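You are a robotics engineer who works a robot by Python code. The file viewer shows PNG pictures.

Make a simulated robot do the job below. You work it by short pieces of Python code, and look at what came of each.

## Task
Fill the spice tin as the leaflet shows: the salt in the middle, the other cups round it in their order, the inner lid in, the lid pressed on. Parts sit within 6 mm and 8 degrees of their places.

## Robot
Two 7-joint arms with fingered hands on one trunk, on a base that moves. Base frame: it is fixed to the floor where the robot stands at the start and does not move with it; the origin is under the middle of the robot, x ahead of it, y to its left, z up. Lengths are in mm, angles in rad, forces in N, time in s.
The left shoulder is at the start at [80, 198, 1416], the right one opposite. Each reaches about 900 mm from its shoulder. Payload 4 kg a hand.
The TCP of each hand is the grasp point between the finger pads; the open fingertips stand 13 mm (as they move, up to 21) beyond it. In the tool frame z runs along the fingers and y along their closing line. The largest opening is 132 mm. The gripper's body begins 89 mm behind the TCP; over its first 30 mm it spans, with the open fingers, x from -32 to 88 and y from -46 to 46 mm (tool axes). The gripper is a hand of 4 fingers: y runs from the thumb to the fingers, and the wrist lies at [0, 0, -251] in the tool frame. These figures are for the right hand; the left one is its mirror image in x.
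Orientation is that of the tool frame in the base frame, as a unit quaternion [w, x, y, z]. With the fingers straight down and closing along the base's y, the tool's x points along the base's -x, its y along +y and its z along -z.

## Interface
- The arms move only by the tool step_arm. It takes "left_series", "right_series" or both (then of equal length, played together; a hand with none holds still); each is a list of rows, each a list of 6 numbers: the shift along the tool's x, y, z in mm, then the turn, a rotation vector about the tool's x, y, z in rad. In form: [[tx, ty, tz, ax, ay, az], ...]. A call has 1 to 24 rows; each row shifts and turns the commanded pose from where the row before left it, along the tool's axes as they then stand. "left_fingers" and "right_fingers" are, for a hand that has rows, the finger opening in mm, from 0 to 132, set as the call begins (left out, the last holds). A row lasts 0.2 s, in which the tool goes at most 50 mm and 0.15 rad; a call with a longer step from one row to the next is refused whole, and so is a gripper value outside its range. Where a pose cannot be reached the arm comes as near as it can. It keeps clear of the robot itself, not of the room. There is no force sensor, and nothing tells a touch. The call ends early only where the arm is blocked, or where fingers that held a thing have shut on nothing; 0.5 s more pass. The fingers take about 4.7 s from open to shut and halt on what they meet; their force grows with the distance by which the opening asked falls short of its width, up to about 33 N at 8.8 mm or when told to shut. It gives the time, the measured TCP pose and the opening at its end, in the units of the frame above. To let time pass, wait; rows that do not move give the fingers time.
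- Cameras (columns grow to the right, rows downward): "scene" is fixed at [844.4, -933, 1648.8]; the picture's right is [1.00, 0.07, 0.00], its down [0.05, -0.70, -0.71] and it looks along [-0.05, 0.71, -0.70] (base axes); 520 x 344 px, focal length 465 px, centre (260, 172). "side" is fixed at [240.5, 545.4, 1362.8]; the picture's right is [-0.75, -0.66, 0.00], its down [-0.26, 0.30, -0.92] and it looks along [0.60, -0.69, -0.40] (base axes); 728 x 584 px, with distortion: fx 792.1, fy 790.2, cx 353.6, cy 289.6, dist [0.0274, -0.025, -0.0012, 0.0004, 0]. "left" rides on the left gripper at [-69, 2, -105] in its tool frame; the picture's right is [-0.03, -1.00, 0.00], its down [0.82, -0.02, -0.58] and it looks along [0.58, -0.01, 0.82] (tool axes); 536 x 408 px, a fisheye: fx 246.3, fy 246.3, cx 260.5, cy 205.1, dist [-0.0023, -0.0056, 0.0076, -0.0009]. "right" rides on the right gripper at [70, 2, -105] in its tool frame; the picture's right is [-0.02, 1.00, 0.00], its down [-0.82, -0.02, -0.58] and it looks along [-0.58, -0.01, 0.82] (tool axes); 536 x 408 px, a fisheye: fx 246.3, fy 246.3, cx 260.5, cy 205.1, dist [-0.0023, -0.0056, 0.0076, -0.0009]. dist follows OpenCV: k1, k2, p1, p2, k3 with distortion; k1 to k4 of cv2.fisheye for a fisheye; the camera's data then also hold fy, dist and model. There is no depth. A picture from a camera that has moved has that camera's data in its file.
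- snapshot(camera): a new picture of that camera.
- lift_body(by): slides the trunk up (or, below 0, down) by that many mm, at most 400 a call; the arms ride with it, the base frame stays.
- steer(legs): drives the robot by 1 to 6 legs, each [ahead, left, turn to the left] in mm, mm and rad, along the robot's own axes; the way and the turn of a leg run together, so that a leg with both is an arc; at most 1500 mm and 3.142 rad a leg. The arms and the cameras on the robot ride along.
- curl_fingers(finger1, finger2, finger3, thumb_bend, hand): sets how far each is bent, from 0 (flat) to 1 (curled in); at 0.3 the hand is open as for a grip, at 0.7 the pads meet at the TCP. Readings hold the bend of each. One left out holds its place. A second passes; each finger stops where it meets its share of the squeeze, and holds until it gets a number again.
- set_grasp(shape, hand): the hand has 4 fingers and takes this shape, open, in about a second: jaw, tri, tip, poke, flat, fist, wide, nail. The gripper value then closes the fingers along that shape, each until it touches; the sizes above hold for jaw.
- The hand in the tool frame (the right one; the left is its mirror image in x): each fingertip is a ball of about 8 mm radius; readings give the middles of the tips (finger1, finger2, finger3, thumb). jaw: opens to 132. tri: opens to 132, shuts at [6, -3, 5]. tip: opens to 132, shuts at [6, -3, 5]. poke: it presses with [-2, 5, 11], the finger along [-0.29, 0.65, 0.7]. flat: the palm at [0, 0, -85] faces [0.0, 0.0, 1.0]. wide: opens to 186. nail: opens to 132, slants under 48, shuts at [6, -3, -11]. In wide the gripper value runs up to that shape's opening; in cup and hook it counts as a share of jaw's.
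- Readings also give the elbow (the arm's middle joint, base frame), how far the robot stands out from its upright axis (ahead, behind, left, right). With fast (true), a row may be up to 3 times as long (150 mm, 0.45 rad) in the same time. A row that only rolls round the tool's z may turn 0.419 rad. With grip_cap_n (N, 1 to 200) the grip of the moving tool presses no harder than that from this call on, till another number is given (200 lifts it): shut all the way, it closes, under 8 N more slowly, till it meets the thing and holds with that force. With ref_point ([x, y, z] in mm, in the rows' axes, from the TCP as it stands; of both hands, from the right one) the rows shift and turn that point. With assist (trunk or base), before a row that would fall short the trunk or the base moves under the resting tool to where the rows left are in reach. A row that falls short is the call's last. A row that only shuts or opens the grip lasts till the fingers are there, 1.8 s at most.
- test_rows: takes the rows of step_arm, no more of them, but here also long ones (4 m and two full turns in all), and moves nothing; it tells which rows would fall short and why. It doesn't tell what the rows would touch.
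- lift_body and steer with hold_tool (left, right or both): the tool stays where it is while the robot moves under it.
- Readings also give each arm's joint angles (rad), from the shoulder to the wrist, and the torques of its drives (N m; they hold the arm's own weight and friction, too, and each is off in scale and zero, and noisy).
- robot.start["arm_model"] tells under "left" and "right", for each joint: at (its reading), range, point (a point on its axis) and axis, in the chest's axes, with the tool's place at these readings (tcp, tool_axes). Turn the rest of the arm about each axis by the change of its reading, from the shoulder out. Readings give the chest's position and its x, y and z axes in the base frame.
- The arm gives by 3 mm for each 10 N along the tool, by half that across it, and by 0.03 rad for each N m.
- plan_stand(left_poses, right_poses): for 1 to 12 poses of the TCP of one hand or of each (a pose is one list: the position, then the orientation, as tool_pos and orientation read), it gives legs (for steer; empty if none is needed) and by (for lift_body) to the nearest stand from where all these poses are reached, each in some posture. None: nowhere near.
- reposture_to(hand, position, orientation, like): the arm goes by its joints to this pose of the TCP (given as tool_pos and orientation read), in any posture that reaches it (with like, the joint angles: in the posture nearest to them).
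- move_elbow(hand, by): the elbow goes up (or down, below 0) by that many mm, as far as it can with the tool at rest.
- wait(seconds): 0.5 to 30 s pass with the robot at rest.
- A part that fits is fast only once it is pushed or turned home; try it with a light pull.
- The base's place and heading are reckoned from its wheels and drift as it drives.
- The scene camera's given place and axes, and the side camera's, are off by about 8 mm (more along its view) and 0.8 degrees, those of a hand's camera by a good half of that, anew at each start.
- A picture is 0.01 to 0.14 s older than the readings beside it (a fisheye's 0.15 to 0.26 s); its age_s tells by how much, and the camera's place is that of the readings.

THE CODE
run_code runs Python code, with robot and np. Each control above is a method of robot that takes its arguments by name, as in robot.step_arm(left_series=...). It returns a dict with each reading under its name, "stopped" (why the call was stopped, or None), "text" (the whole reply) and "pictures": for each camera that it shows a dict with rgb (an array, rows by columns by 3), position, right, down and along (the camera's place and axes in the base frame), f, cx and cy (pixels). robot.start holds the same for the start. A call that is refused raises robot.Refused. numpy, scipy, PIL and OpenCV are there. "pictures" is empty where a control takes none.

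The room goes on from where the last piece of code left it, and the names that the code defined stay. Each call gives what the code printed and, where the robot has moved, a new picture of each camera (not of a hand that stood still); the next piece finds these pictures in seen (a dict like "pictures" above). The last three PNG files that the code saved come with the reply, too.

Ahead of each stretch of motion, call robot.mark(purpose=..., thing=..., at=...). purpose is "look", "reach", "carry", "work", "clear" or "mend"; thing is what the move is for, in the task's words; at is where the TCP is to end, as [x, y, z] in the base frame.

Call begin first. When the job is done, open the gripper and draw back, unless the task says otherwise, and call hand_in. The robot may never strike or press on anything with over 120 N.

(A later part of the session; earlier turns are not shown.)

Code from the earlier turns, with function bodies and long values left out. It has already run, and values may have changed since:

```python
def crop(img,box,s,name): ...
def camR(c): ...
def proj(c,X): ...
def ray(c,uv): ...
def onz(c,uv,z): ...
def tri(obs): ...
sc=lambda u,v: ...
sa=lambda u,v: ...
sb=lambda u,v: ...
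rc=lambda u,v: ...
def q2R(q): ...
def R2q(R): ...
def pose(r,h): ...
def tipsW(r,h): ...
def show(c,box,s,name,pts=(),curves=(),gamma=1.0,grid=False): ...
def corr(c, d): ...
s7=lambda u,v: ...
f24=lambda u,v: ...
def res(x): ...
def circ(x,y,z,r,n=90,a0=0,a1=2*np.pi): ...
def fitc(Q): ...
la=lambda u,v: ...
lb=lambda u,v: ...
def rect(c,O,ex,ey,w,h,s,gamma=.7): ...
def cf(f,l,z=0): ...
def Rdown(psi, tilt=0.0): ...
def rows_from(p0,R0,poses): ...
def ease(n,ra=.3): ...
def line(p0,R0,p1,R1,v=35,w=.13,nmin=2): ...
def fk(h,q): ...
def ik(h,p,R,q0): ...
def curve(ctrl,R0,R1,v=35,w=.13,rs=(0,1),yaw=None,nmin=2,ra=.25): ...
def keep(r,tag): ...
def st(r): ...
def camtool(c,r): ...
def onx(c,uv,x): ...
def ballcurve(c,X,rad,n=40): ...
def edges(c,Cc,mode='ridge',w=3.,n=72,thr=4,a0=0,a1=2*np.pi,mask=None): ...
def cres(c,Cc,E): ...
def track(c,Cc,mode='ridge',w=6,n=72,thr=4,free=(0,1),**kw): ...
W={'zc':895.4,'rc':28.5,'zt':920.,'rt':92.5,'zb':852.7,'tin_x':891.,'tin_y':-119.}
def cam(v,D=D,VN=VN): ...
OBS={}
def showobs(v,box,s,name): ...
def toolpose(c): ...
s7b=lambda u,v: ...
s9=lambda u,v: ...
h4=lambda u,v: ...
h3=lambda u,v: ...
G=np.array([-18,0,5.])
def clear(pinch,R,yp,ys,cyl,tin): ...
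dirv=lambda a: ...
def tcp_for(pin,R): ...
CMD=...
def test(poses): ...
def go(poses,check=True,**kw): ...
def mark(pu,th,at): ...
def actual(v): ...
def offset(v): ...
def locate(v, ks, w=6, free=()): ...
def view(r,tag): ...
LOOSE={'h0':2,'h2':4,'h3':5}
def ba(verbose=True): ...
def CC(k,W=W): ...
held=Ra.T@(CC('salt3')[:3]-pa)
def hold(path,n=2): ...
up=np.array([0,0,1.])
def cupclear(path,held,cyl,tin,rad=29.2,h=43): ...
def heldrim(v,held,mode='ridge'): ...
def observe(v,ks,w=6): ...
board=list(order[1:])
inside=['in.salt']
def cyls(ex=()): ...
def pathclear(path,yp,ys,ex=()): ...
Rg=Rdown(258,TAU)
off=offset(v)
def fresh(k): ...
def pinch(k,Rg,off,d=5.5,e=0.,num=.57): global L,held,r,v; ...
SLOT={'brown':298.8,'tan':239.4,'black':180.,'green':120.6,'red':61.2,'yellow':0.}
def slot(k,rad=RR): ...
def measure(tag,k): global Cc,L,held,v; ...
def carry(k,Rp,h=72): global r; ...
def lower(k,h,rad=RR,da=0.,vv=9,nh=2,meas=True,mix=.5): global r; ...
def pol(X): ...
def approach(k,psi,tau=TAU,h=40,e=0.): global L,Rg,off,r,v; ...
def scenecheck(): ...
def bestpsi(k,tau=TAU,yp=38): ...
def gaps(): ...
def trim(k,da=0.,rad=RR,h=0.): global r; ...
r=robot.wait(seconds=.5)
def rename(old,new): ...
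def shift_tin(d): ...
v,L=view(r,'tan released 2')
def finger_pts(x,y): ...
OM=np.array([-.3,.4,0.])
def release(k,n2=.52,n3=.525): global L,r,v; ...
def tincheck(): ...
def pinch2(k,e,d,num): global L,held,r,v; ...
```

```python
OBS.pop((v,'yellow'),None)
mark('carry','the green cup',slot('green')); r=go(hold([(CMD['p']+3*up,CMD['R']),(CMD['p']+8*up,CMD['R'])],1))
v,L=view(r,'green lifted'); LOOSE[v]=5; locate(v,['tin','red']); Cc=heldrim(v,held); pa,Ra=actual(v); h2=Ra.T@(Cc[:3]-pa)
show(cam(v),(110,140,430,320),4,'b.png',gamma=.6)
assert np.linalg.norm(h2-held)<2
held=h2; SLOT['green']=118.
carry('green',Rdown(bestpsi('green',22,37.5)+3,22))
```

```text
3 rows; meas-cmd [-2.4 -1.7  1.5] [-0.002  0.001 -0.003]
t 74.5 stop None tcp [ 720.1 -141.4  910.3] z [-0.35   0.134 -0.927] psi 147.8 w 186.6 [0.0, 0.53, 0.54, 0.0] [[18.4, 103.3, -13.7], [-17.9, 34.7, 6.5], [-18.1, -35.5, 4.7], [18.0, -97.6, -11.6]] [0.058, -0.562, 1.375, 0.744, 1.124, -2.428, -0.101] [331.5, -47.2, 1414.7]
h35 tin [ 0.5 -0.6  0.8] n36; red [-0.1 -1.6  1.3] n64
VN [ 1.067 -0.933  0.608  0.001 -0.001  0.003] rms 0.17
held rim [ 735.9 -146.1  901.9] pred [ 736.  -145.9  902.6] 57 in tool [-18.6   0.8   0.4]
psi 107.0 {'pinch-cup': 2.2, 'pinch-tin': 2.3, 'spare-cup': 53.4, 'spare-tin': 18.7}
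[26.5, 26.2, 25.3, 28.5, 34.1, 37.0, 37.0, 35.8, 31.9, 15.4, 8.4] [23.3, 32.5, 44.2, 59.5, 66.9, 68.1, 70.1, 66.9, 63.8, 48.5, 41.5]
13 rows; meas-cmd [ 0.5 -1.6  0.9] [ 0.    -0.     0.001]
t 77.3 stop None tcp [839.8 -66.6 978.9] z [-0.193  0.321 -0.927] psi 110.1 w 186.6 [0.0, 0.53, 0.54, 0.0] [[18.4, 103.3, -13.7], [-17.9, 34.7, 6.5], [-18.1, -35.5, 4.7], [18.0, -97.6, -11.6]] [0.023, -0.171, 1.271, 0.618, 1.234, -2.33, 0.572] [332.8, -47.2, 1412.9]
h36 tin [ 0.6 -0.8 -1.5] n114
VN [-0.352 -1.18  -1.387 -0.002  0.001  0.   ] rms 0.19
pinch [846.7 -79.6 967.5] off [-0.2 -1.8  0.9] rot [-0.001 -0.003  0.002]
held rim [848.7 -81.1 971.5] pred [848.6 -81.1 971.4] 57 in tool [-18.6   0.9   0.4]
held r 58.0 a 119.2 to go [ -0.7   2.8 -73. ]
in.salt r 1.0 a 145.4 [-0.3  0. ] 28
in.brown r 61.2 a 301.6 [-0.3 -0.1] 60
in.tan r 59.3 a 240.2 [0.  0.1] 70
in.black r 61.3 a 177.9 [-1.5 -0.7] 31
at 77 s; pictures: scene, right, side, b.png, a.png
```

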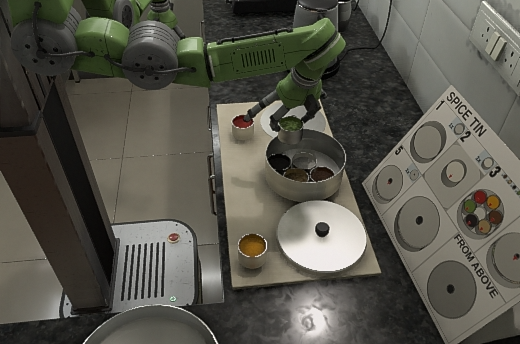

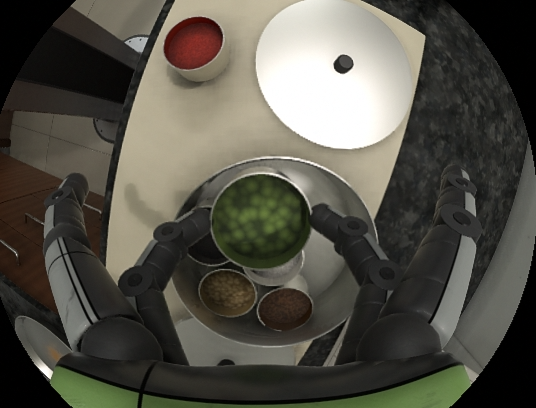

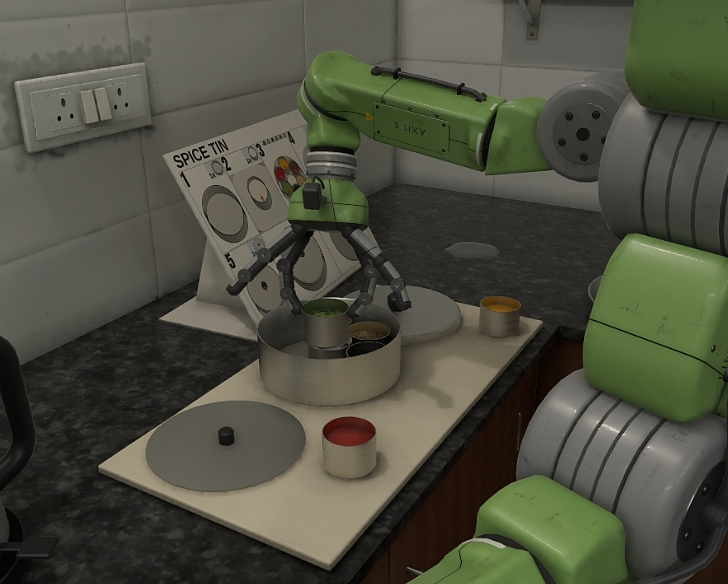

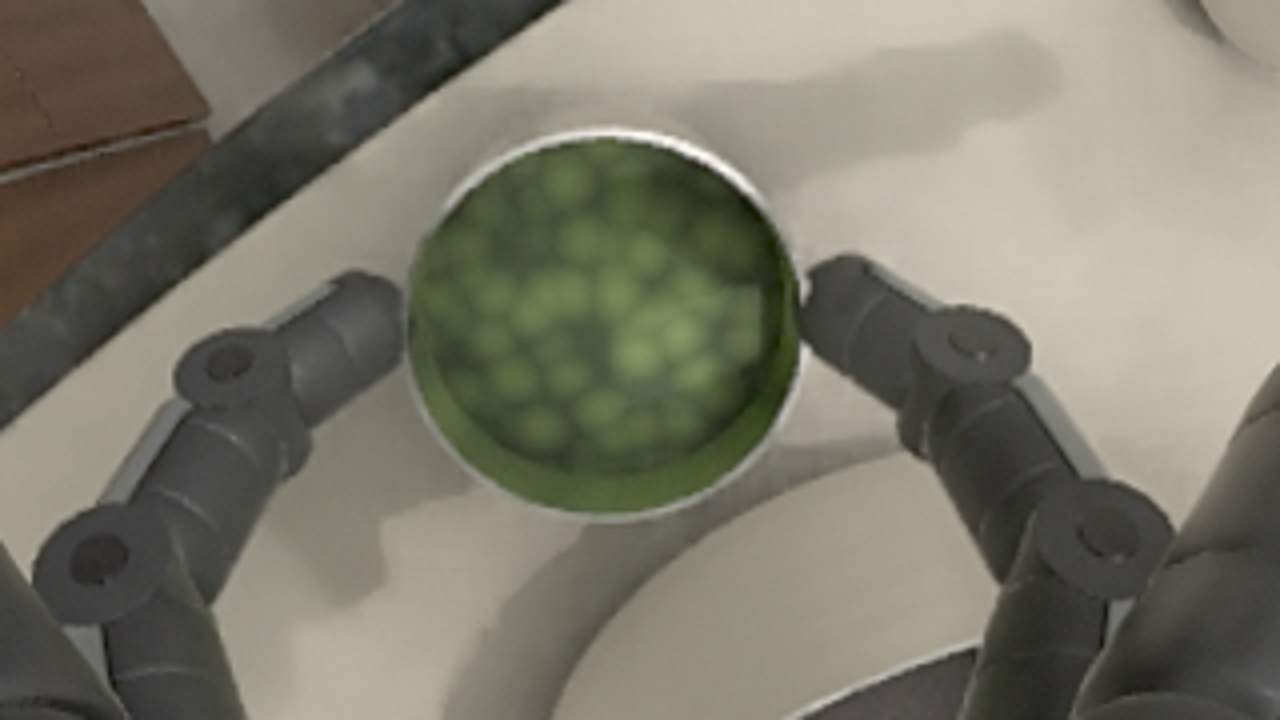

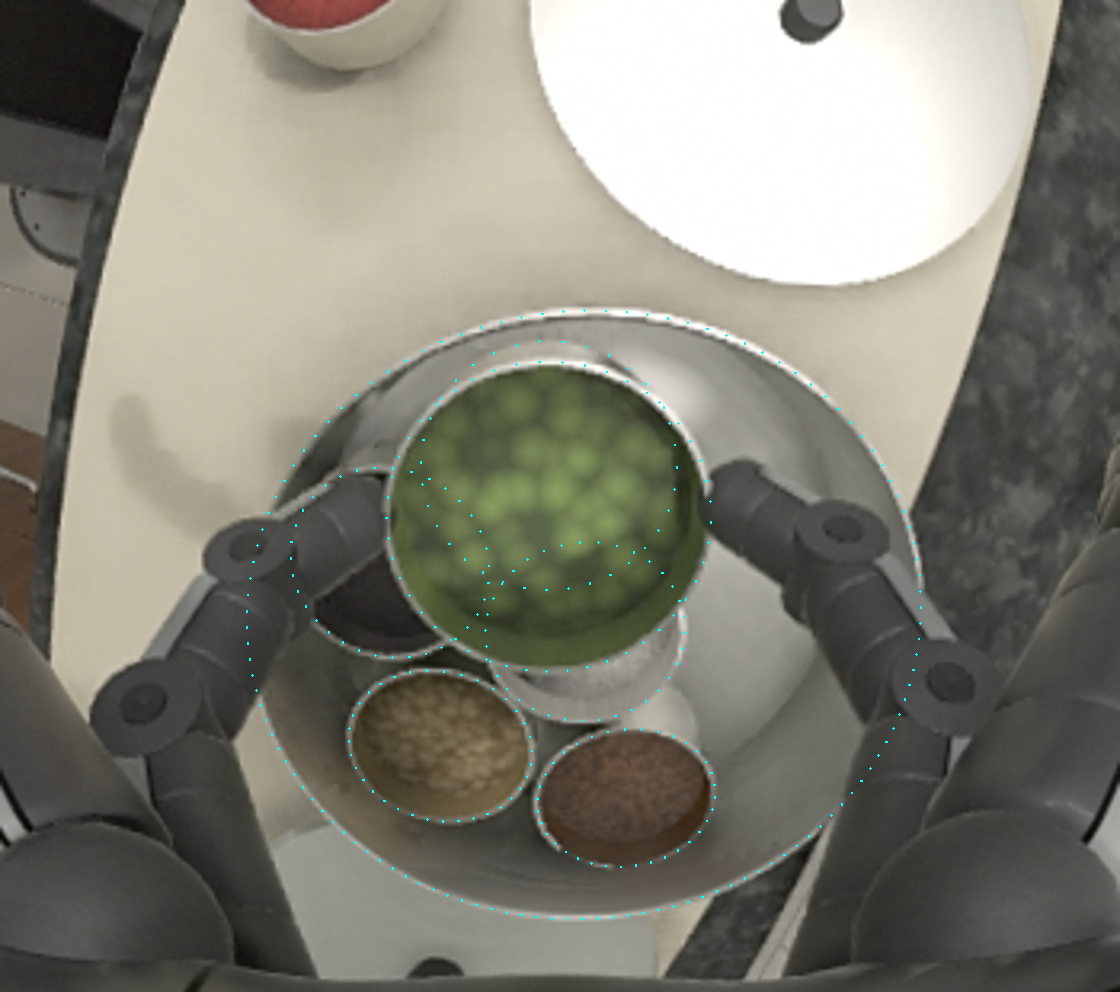

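```python
W['in.black_x']+=-1.5; W['in.black_y']+=-.7; W['in.salt_x']+=-.3; W['in.brown_x']+=-.3
OM=np.array([-.6,-1.,.3])
lower('green',48,da=-.5,rad=61.)
assert gaps()>.5
pa,Ra=actual(v); of=pa+Ra@G-(CMD['p']+CMD['R']@G)
def tcp_at(a,rad,h,mix=.3): return CMD['p']+np.r_[CC('tin')[:2],W['zc']+3+h]+rad*dirv(a)-Cc[:3]+mix*(of-OM)
SLOT['green']=123.2
ctrl=[CMD['p'],tcp_at(118,61,40),tcp_at(119,61,22),tcp_at(123.2,61,9),tcp_at(123.2,61,1.)]
mark('carry','the green cup',ctrl[-1]); r=go(hold(curve(ctrl,CMD['R'],CMD['R'],v=8))); measure('green down','green'); gaps()
```

```text
6 rows; meas-cmd [-0.5 -1.  -0.7] [ 0.001 -0.003  0.002]
t 78.6 stop None tcp [838.5 -63.  952.6] z [-0.19   0.322 -0.928] psi 110.2 w 186.6 [0.0, 0.53, 0.54, 0.0] [[18.4, 103.3, -13.7], [-17.9, 34.7, 6.5], [-18.1, -35.5, 4.7], [18.0, -97.6, -11.6]] [0.016, -0.159, 1.189, 0.639, 1.176, -2.248, 0.508] [332.9, -47.1, 1412.9]
h37 tin [-1.3 -0.9 -1. ] n89
VN [ 1.024 -0.408 -0.741 -0.002  0.002 -0.   ] rms 0.22
pinch [845.9 -76.2 941.8] off [-0.7 -1.4 -0.2] rot [ 0.001 -0.005  0.001]
held rim [847.9 -77.6 945.9] pred [847.9 -77.7 945.9] 59 in tool [-18.5   1.    0.3]
held r 61.2 a 117.7 to go [  0.1  -0.7 -47.3]
in.salt r 0.7 a 144.1 [ 0.2 -0.1] 42
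in.brown r 61.2 a 301.6 [ 0.  -0.1] 67
in.tan r 59.4 a 240.1 [-0.1  0.1] 72
in.black r 61.1 a 177.9 [0.3 0.1] 29
gaps {'in.salt': 2.4, 'in.brown': 64.3, 'in.tan': 47.8, 'in.black': 3.5, 'wall': 1.5}
10 rows; meas-cmd [-0.2 -1.2 -0.4] [ 0.    -0.001  0.004]
t 80.8 stop None tcp [834.5 -67.4 906.5] z [-0.193  0.321 -0.927] psi 110.2 w 186.6 [0.0, 0.54, 0.53, 0.0] [[18.4, 103.3, -13.7], [-18.6, 34.7, 2.6], [-18.1, -35.5, 4.7], [18.0, -97.6, -11.6]] [0.019, -0.127, 1.052, 0.654, 1.089, -2.117, 0.387] [333.3, -47.0, 1414.7]
h38 tin [-0.8  0.3 -0.9] n36
VN [ 0.441  0.587 -0.491 -0.002  0.    -0.   ] rms 0.23
pinch [842.8 -79.4 896. ] off [ 0.5 -0.5  0.5] rot [-0.    -0.001  0.004]
held rim [844.9 -81.5 900.5] pred [844.8 -80.9 900.1] 63 in tool [-19.    0.8  -0.2]
held r 60.2 a 122.2 to go [-1.1 -0.5 -1.9]
in.salt r 0.8 a 211.3 [ 0.2 -0.9] 49
in.brown r 61.7 a 301.4 [ 0.1 -0.5] 36
in.tan r 60.2 a 240.4 [-0.  -0.8] 56
in.black r 61.5 a 178.5 [-0.  -0.6] 45
gaps {'in.salt': 1.4, 'in.brown': 63.4, 'in.tan': 44.6, 'in.black': -1.1, 'wall': 2.5}
at 81 s; pictures: scene, right, side, a.png
```

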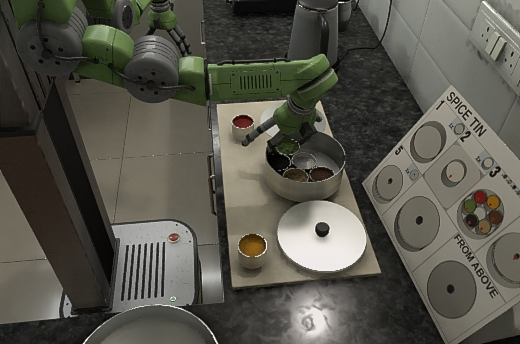

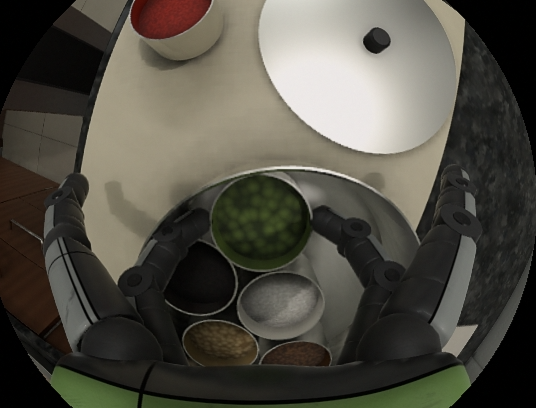

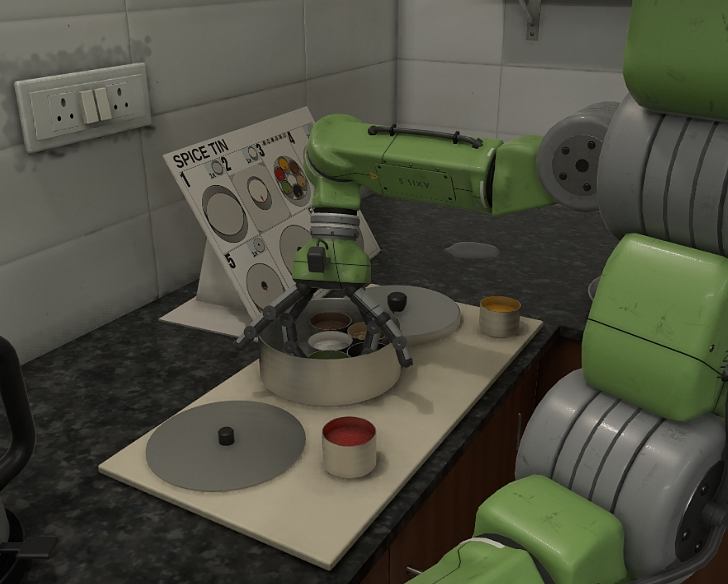

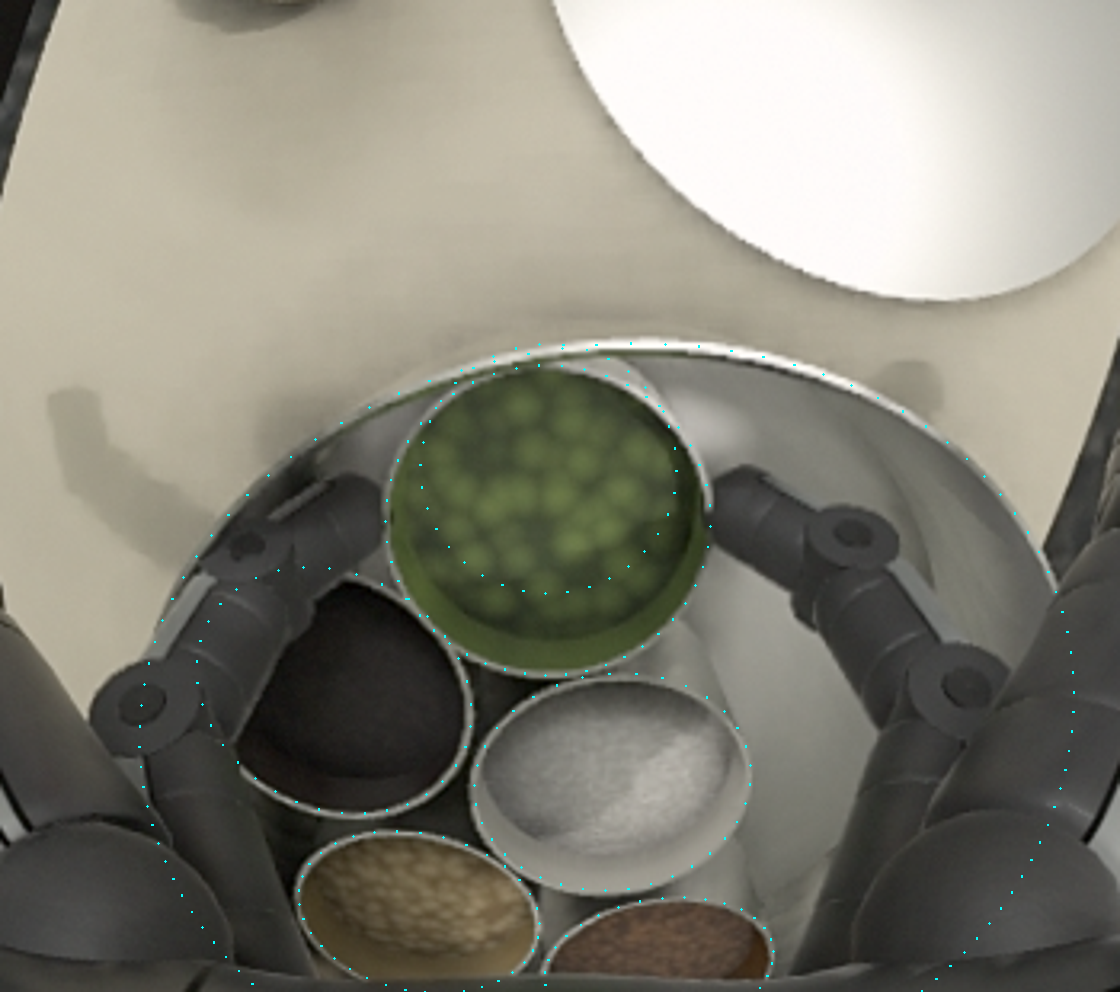

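```python
pp=CMD['p']+[0,.3,-1.6]; mark('carry','the green cup',pp); r=go([(pp,CMD['R'])])
release('green',.518,.522)
```

```text
1 rows; meas-cmd [-0.4 -1.   0. ] [ 0.    -0.001  0.004]
t 81.3 stop None tcp [834.3 -66.9 905.3] z [-0.193  0.321 -0.927] psi 110.2 w 186.6 [0.0, 0.55, 0.53, 0.0] [[18.4, 103.3, -13.7], [-18.6, 33.9, 3.6], [-18.0, -36.7, 5.3], [18.0, -97.6, -11.6]] [0.019, -0.126, 1.049, 0.653, 1.087, -2.114, 0.386] [333.1, -47.1, 1414.7]
t 82.6 stop None tcp [833.9 -65.3 904.2] z [-0.191  0.322 -0.927] psi 110.3 w 186.6 [0.0, 0.51, 0.53, 0.0] [[18.4, 103.3, -13.7], [-18.9, 37.9, 2.5], [-18.5, -35.9, 3.8], [18.0, -97.6, -11.6]] [0.017, -0.126, 1.045, 0.654, 1.084, -2.108, 0.384] [333.2, -47.0, 1414.7]
h39 tin [-1.8  0.  -2. ] n36; in.salt [-2.  -1.2 -1.1] n56; in.brown [-2.2 -0.2 -0.4] n36; in.tan [-2.1 -1.1 -0.9] n54; in.black [-2.7 -0.4  0.4] n42; in.green [-1.2  0.6 -0.6] n64
in.salt [ 885.  -126.3]
in.brown [ 927.6 -171.2]
in.tan [ 866.7 -183. ]
in.black [ 824.9 -136.3]
in.green [845.5 -81.1]
VN [ 1.216  1.002 -0.687 -0.001  0.002 -0.   ] rms 0.27
pinch [843.4 -78.7 894.5] off [ 1.2 -0.   0.7] rot [ 0.    -0.004  0.002]
in.salt r 1.4 a 206.9
in.brown r 61.8 a 301.3
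in.tan r 60.8 a 240.4
in.black r 62.2 a 179.1
in.green r 60.1 a 121.5
scene tin [-1.7 -1. ] 110
side tin [-2.7  1.3] 60
at 83 s; pictures: scene, side, a.png
```

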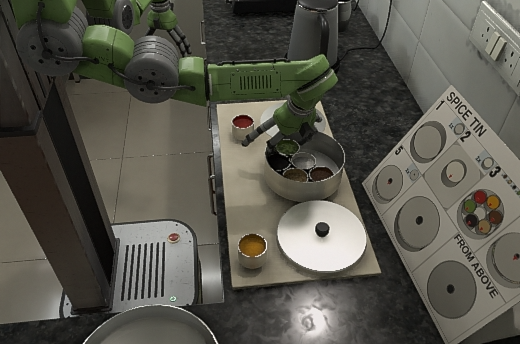

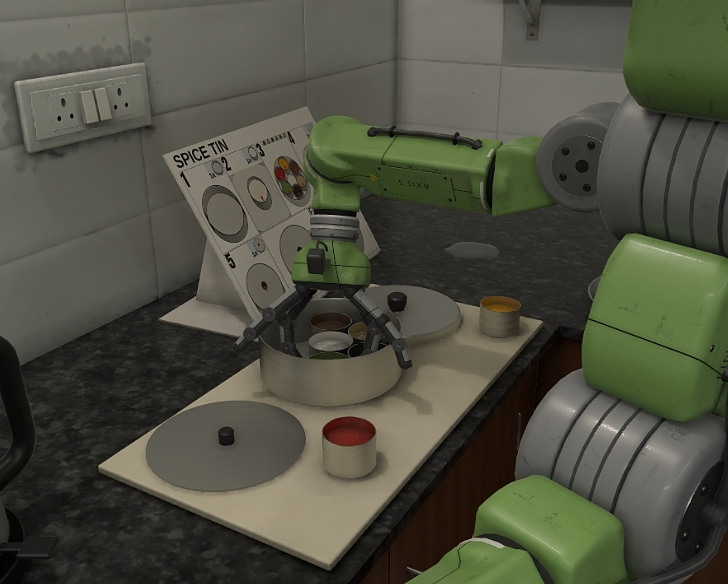

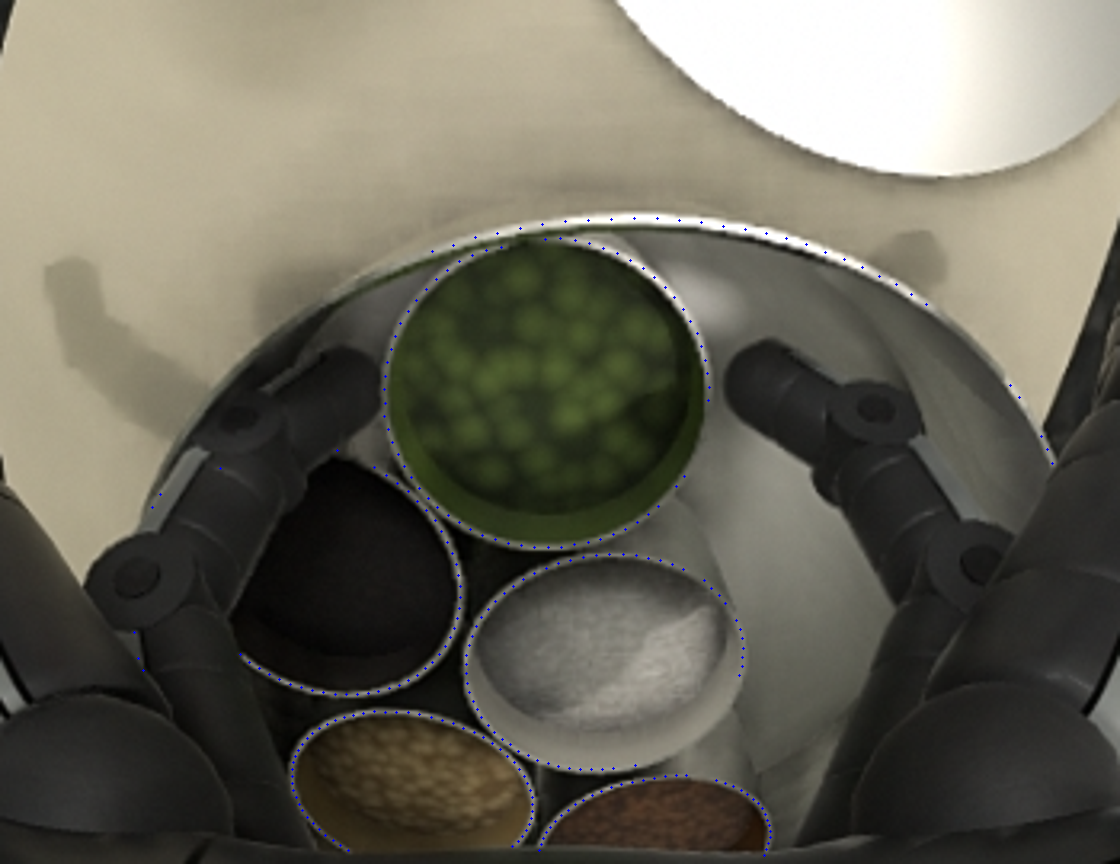

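```python
for kk in list(OBS):
    if kk[0] in('h38','h39'): del OBS[kk]
for j in inside: W[j+'_y']+=.9
shift_tin([-1.9,0.])
approach('red',80,tau=22,e=3); scenecheck(); tincheck()
```

```text
[0.8, 3.8, 27.1, 38.3, 47.3, 58.8, 41.3, 27.3]
8 rows; meas-cmd [-2.1  0.2 -1. ] [-0.003 -0.001  0.002]
t 84.7 stop None tcp [724.   32.5 940.2] z [-0.006  0.372 -0.928] psi 80.1 w 186.6 [0.0, 0.51, 0.52, 0.0] [[18.4, 103.3, -13.7], [-18.2, 38.6, 5.6], [-18.1, -37.2, 6.5], [18.0, -97.6, -11.6]] [-0.34, -0.737, 1.365, 1.058, 0.894, -1.806, 1.089] [331.1, -47.4, 1413.0]
t 85.5 stop None tcp [724.1  32.2 940.4] z [-0.008  0.371 -0.929] psi 80.2 w 186.6 [0.0, 0.48, 0.48, 0.0] [[18.4, 103.3, -13.7], [-18.1, 43.9, 4.6], [-17.8, -43.1, 5.2], [18.0, -97.6, -11.6]] [-0.339, -0.737, 1.365, 1.059, 0.897, -1.806, 1.087] [331.0, -47.4, 1413.0]
h40 tin [0.1 0.6 0.4] n37; red [-0.2 -0.8  1.1] n43; yellow none
VN [ 0.463 -0.831 -0.134 -0.    -0.002  0.005] rms 0.34
pinch [725.5  18.9 928.9] off [-0.8  1.4 -0.8] rot [-0.003  0.001 -0.   ]
scene tin [-0.  0.] n112; in.salt [0.4 0.2] n72; in.brown [0.7 0.6] n47; in.tan [ 0.5 -0.1] n40; in.black [1.  0.6] n47; in.green [ 1.2 -0.7] n64; red [-0.3  0.3] n71; yellow [-0.3  0.3] n58
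scene tin [-0.  0.] 166
side tin [0.1 1.2] 40
at 86 s; pictures: scene, right, side, a.png
```

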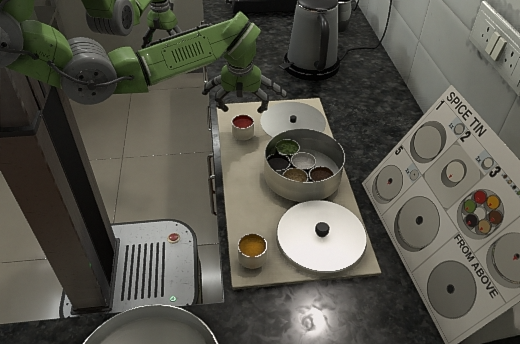

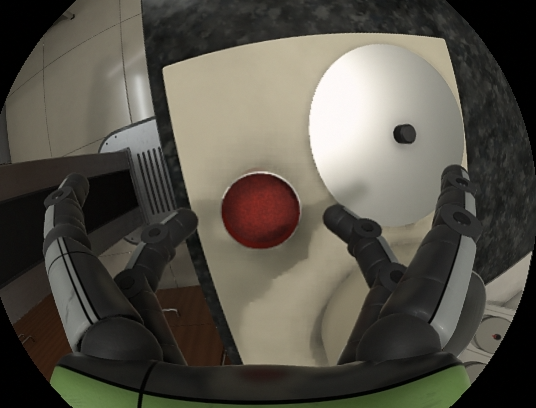

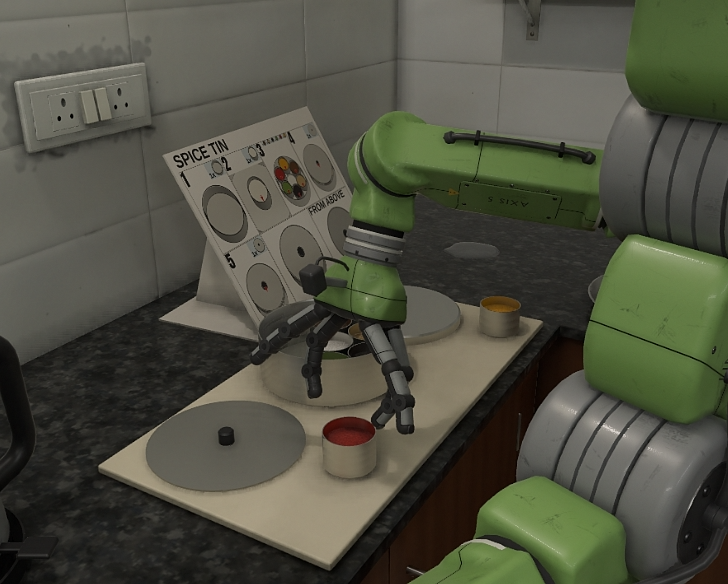

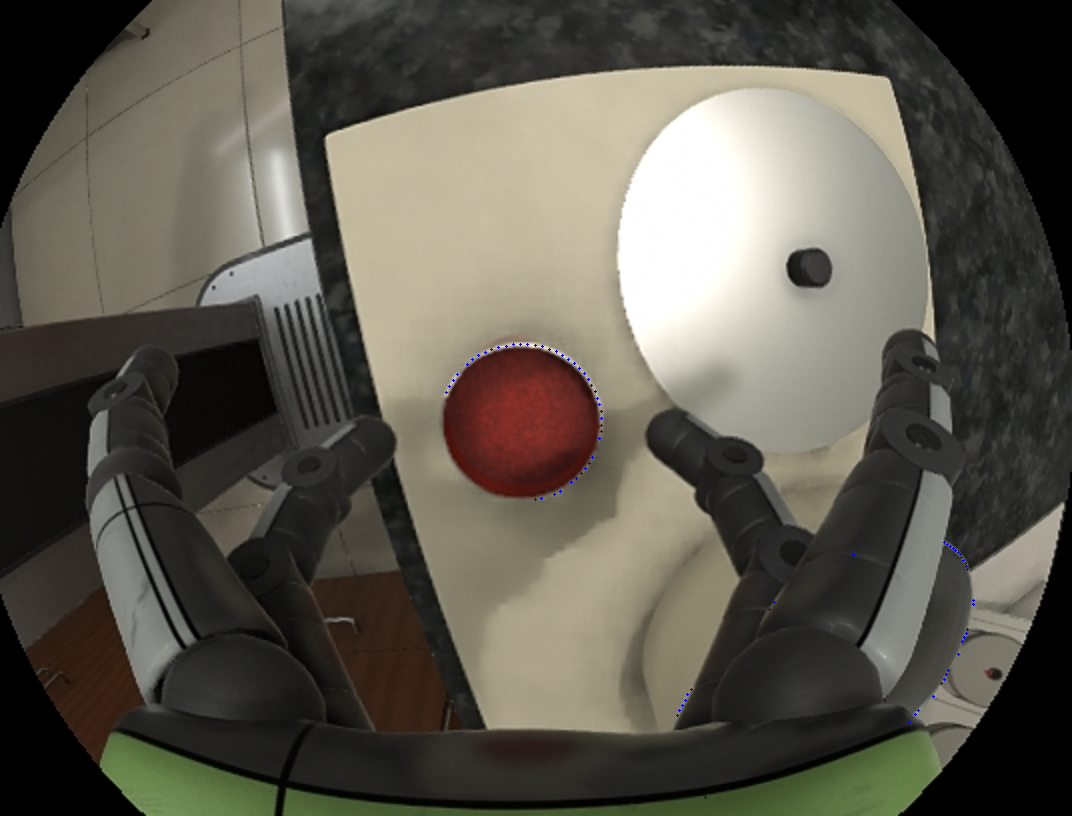

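```python
OM=np.array([-.7,-.3,.2])
pinch('red',Rg,.6*off+.4*OM,e=3,d=5,num=.542)
```

```text
[72.0, 67.2, 61.7, 58.7]
4 rows; meas-cmd [-2.6 -1.7  0.2] [-0.004  0.     0.004]
t 86.7 stop None tcp [723.6  28.9 902.6] z [-0.008  0.371 -0.929] psi 80.2 w 186.6 [0.0, 0.48, 0.48, 0.0] [[18.4, 103.3, -13.7], [-18.1, 43.9, 4.6], [-17.8, -43.1, 5.2], [18.0, -97.6, -11.6]] [-0.33, -0.693, 1.272, 1.025, 0.853, -1.703, 1.005] [331.0, -47.5, 1413.0]
h41 tin [-18.1   9.9   8.1] n36 X; yellow none; red#22 [ 0.5 -0.5 -3. ] n46
red#22 [726.1  12.2]
VN [-0.032  1.076 -2.033 -0.002  0.     0.   ] rms 0.2
err [-0.834 -0.736]
t 88.0 stop None tcp [723.5  29.  902.8] z [-0.005  0.371 -0.929] psi 80.3 w 186.6 [0.0, 0.54, 0.54, 0.0] [[18.4, 103.3, -13.7], [-18.1, 35.2, 6.0], [-17.9, -34.6, 5.6], [18.0, -97.6, -11.6]] [-0.33, -0.695, 1.272, 1.026, 0.853, -1.702, 1.005] [331.0, -47.4, 1413.0]
h42 tin [-6.2  4.2  3.9] n44; yellow none; red#22 [-0.2  0.7 -0.5] n51
red#22 [725.3  12.2]
VN [-0.161  1.143 -0.271  0.003 -0.004  0.   ] rms 0.26
pinch [724.5  14.8 891.8] off [-1.9 -0.9  0.8] rot [0.001 0.002 0.004]
held [-18.991   0.675   0.509] e 2.60072632467783 d 3.790272227866808
at 88 s; pictures: scene, right, side, a.png
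```

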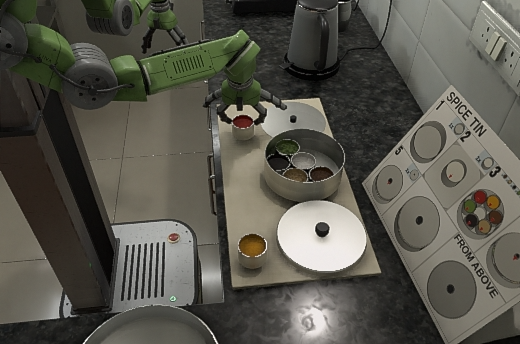

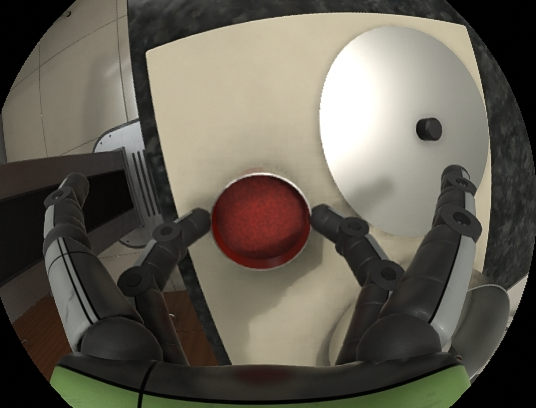

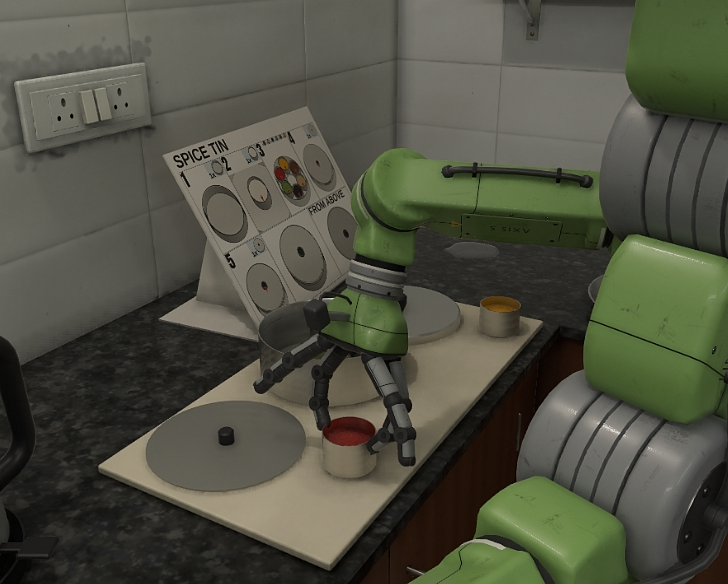

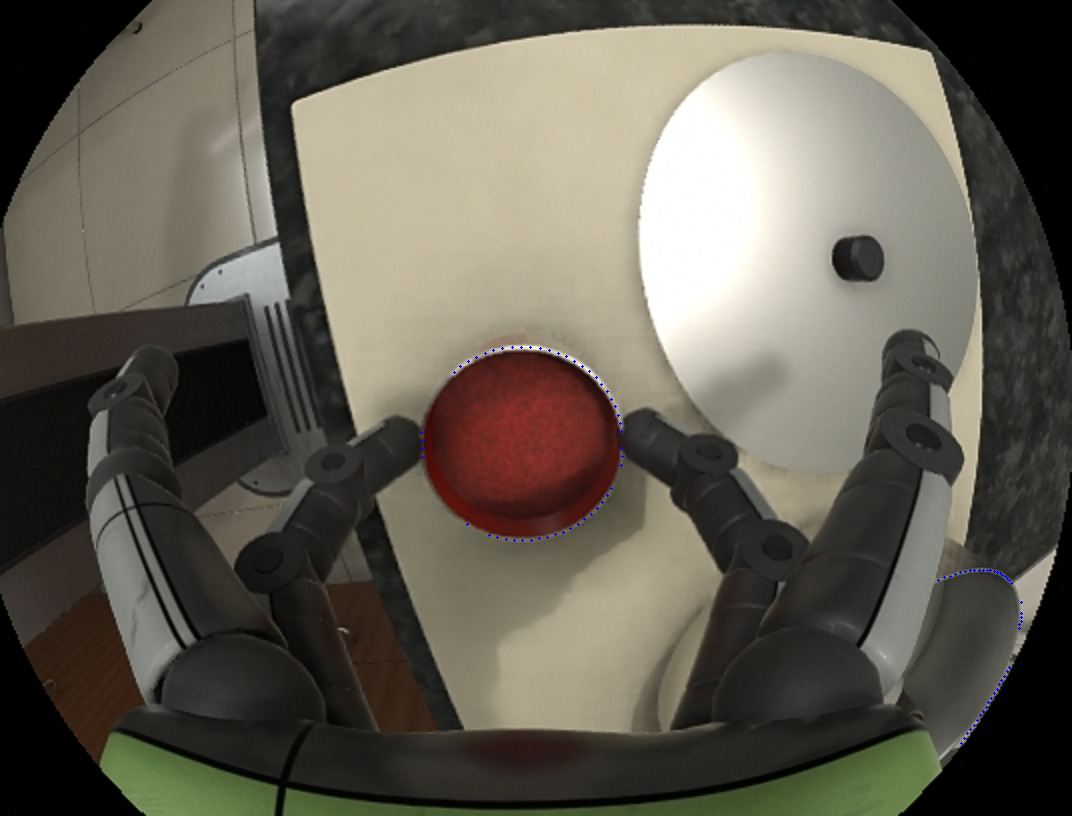

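```python
OBS.pop((v,'tin'),None); OBS.pop(('h40','tin'),None)
SLOT['red']=62.
carry('red',Rdown(bestpsi('red',22,37.5)+2.5,22))
```

```text
psi 51.0 {'pinch-cup': 1.9, 'pinch-tin': 2.2, 'spare-cup': 52.9, 'spare-tin': 19.0}
[87.3, 86.9, 85.3, 81.2, 67.0, 48.5, 35.7, 34.1, 34.2, 33.7, 29.9, 14.7, 8.4] [62.5, 70.8, 80.2, 91.4, 85.6, 74.2, 66.9, 65.3, 68.0, 65.1, 61.9, 47.8, 41.6]
15 rows; meas-cmd [-0.9 -1.1 -0.7] [0.002 0.002 0.002]
t 91.1 stop None tcp [907.6 -53.8 977.5] z [ 0.159  0.34  -0.927] psi 53.6 w 186.6 [0.0, 0.54, 0.54, 0.0] [[18.4, 103.3, -13.7], [-18.1, 35.2, 6.0], [-17.9, -34.6, 5.6], [18.0, -97.6, -11.6]] [-0.007, -0.265, 1.306, 0.695, 0.873, -1.81, 1.23] [331.6, -47.4, 1413.0]
h43 tin [-2.1  1.5  0.3] n88
VN [ 1.449  0.188  0.526 -0.001  0.005  0.   ] rms 0.25
pinch [901.5 -66.4 966.6] off [-0.6 -0.3 -0.2] rot [-0.001 -0.004  0.003]
held rim [900.9 -68.9 969.7] pred [901.  -69.  970.4] 65 in tool [-19.2   0.6   1.1]
held r 58.9 a 62.5 to go [  1.    1.4 -71.1]
in.salt r 0.8 a 112.0 [0.6 0.7] 37
in.brown r 61.0 a 302.2 [0.1 0.4] 47
in.tan r 59.2 a 240.8 [0.9 0.5] 66
in.black r 60.9 a 178.7 [ 1.1 -0.3] 70
in.green r 60.1 a 120.5 [ 0.8 -0.2] 25
at 91 s; pictures: scene, right, side, a.png
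```

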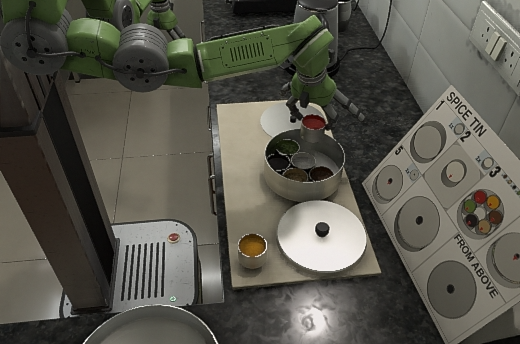

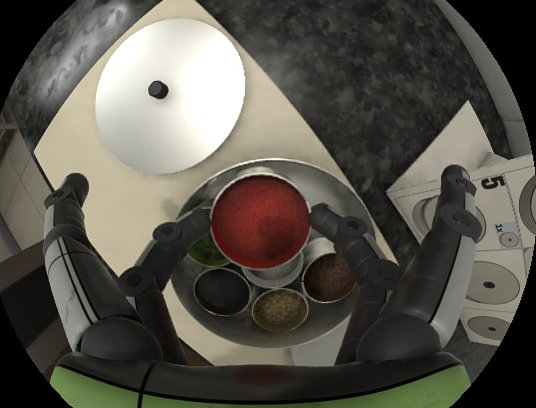

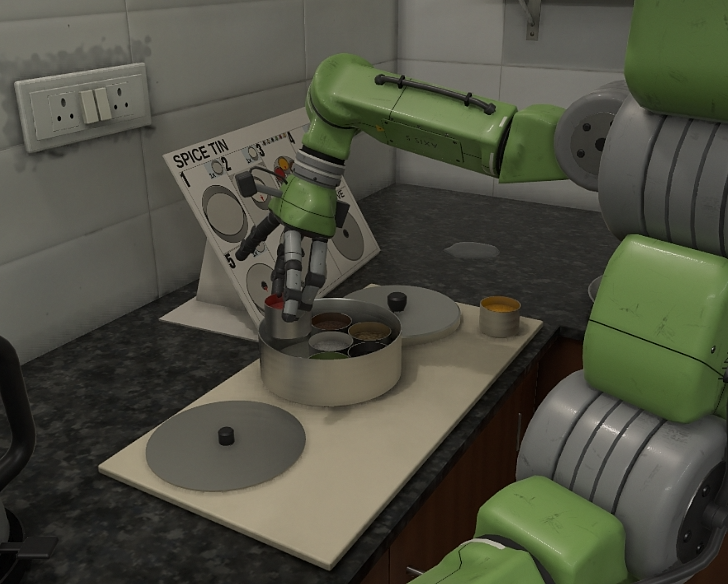

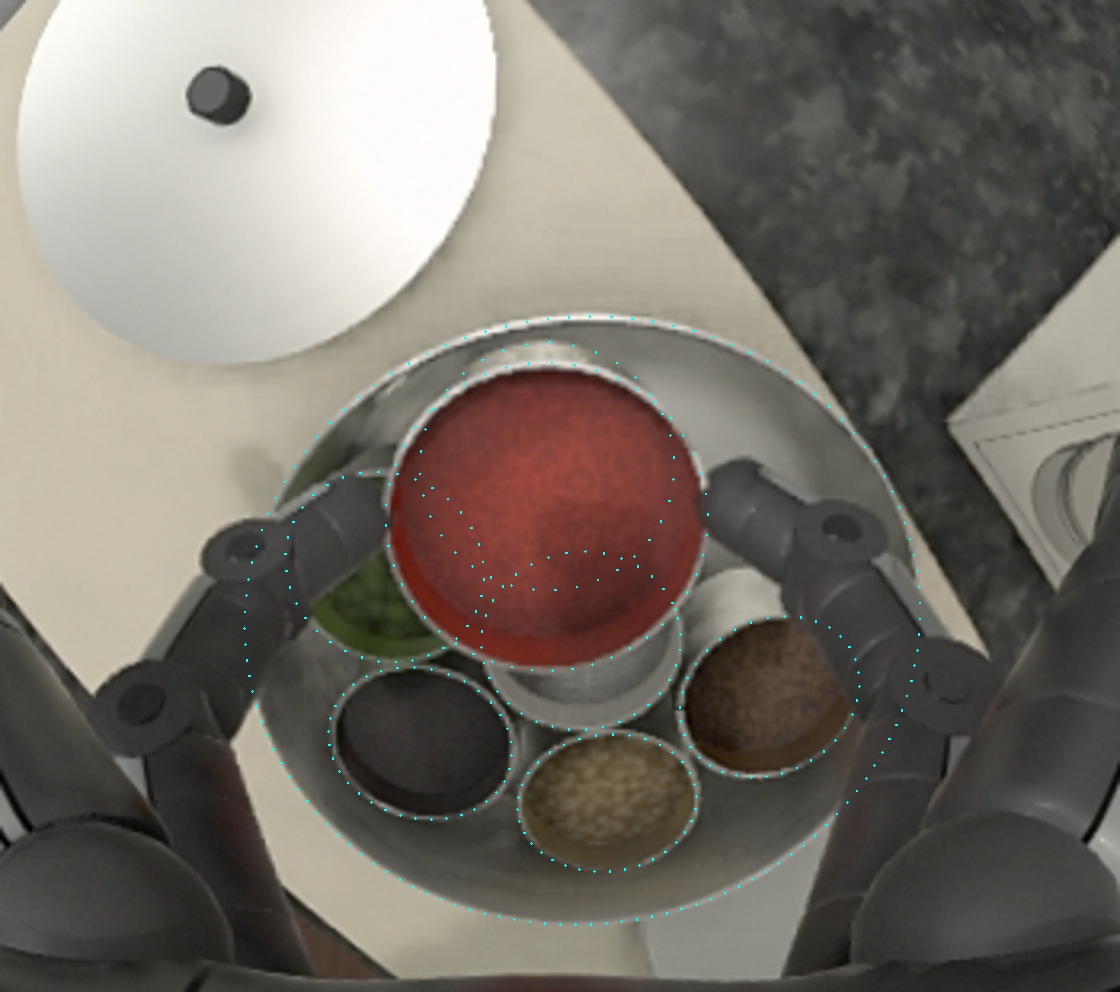

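```python
def update_inside():
    for j in inside:
        c2,E=track(cam(v),CC(j),w=4,thr=3)
        if c2 is not None and len(E[0])>=24: W[j+'_x'],W[j+'_y']=c2[:2]
update_inside()
lower('red',48,da=-1.5,rad=61.,mix=.3)
assert gaps()>.5
pa,Ra=actual(v); of=pa+Ra@G-(CMD['p']+CMD['R']@G)
SLOT['red']=63.
ctrl=[CMD['p'],tcp_at(60.8,61,40),tcp_at(61.2,61,22),tcp_at(63,61,9),tcp_at(63,61,0.)]
mark('carry','the red cup',ctrl[-1]); r=go(hold(curve(ctrl,CMD['R'],CMD['R'],v=9))); measure('red down','red'); gaps()
```

```text
6 rows; meas-cmd [-2.3 -0.1  1.9] [0.003 0.    0.002]
t 92.4 stop None tcp [908.9 -51.5 956.8] z [ 0.161  0.341 -0.926] psi 53.6 w 186.6 [0.0, 0.54, 0.54, 0.0] [[18.4, 103.3, -13.7], [-18.1, 35.2, 6.0], [-17.9, -34.6, 5.6], [18.0, -97.6, -11.6]] [-0.01, -0.246, 1.248, 0.686, 0.845, -1.744, 1.19] [333.1, -47.3, 1412.9]
h44 tin [ 0.  -0.4  0.5] n76
VN [-0.181 -0.305  0.326  0.001 -0.     0.   ] rms 0.24
pinch [902.6 -63.9 945.3] off [-2.2  0.8  1.8] rot [ 0.004 -0.002  0.001]
held rim [902.1 -66.4 948.6] pred [902.  -66.5 948.5] 64 in tool [-19.1   0.6   1. ]
held r 61.6 a 62.2 to go [ -0.1  -1.  -50. ]
in.salt r 1.0 a 175.7 [-0.6 -0.8] 47
in.brown r 61.0 a 301.5 [-0.5 -0.5] 49
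in.tan r 60.0 a 240.2 [-0.8 -0.6] 70
in.black r 62.0 a 178.9 [-1.  -0.4] 72
in.green r 60.5 a 121.2 [-0.8 -0.2] 25
gaps {'in.salt': 3.1, 'in.brown': 48.2, 'in.tan': 62.8, 'in.black': 46.2, 'in.green': 1.3, 'wall': 1.1}
9 rows; meas-cmd [-1.7 -1.4  1.2] [0.001 0.002 0.004]
t 94.3 stop None tcp [908.  -52.8 906.5] z [ 0.159  0.34  -0.927] psi 53.7 w 186.6 [0.0, 0.54, 0.54, 0.0] [[18.4, 103.3, -13.7], [-18.1, 35.2, 6.0], [-17.9, -34.6, 5.6], [18.0, -97.6, -11.6]] [-0.01, -0.197, 1.115, 0.656, 0.789, -1.6, 1.093] [332.9, -47.2, 1412.9]
h45 tin [-1.3  1.3 -0.7] n39
VN [ 1.379  0.719 -0.425 -0.     0.002 -0.   ] rms 0.2
pinch [903.3 -64.7 894.5] off [-0.   0.   0.5] rot [ 0.002 -0.003  0.003]
held rim [902.6 -67.3 898.1] pred [902.7 -67.3 897.8] 62 in tool [-19.1   0.5   0.7]
held r 61.0 a 61.4 to go [-1.7  0.1  0.5]
in.salt r 0.7 a 179.8 [-0.2 -0.8] 71
in.brown r 61.0 a 302.3 [0.1 0. ] 32
in.tan r 59.5 a 240.5 [-0.4 -0.2] 36
in.black r 61.3 a 178.7 [-0.4 -0. ] 44
in.green r 60.2 a 120.4 [-0.   0.2] 41
gaps {'in.salt': 2.4, 'in.brown': 47.2, 'in.tan': 62.1, 'in.black': 46.1, 'in.green': 1.6, 'wall': 1.7}
at 94 s; pictures: scene, right, side, a.png
```

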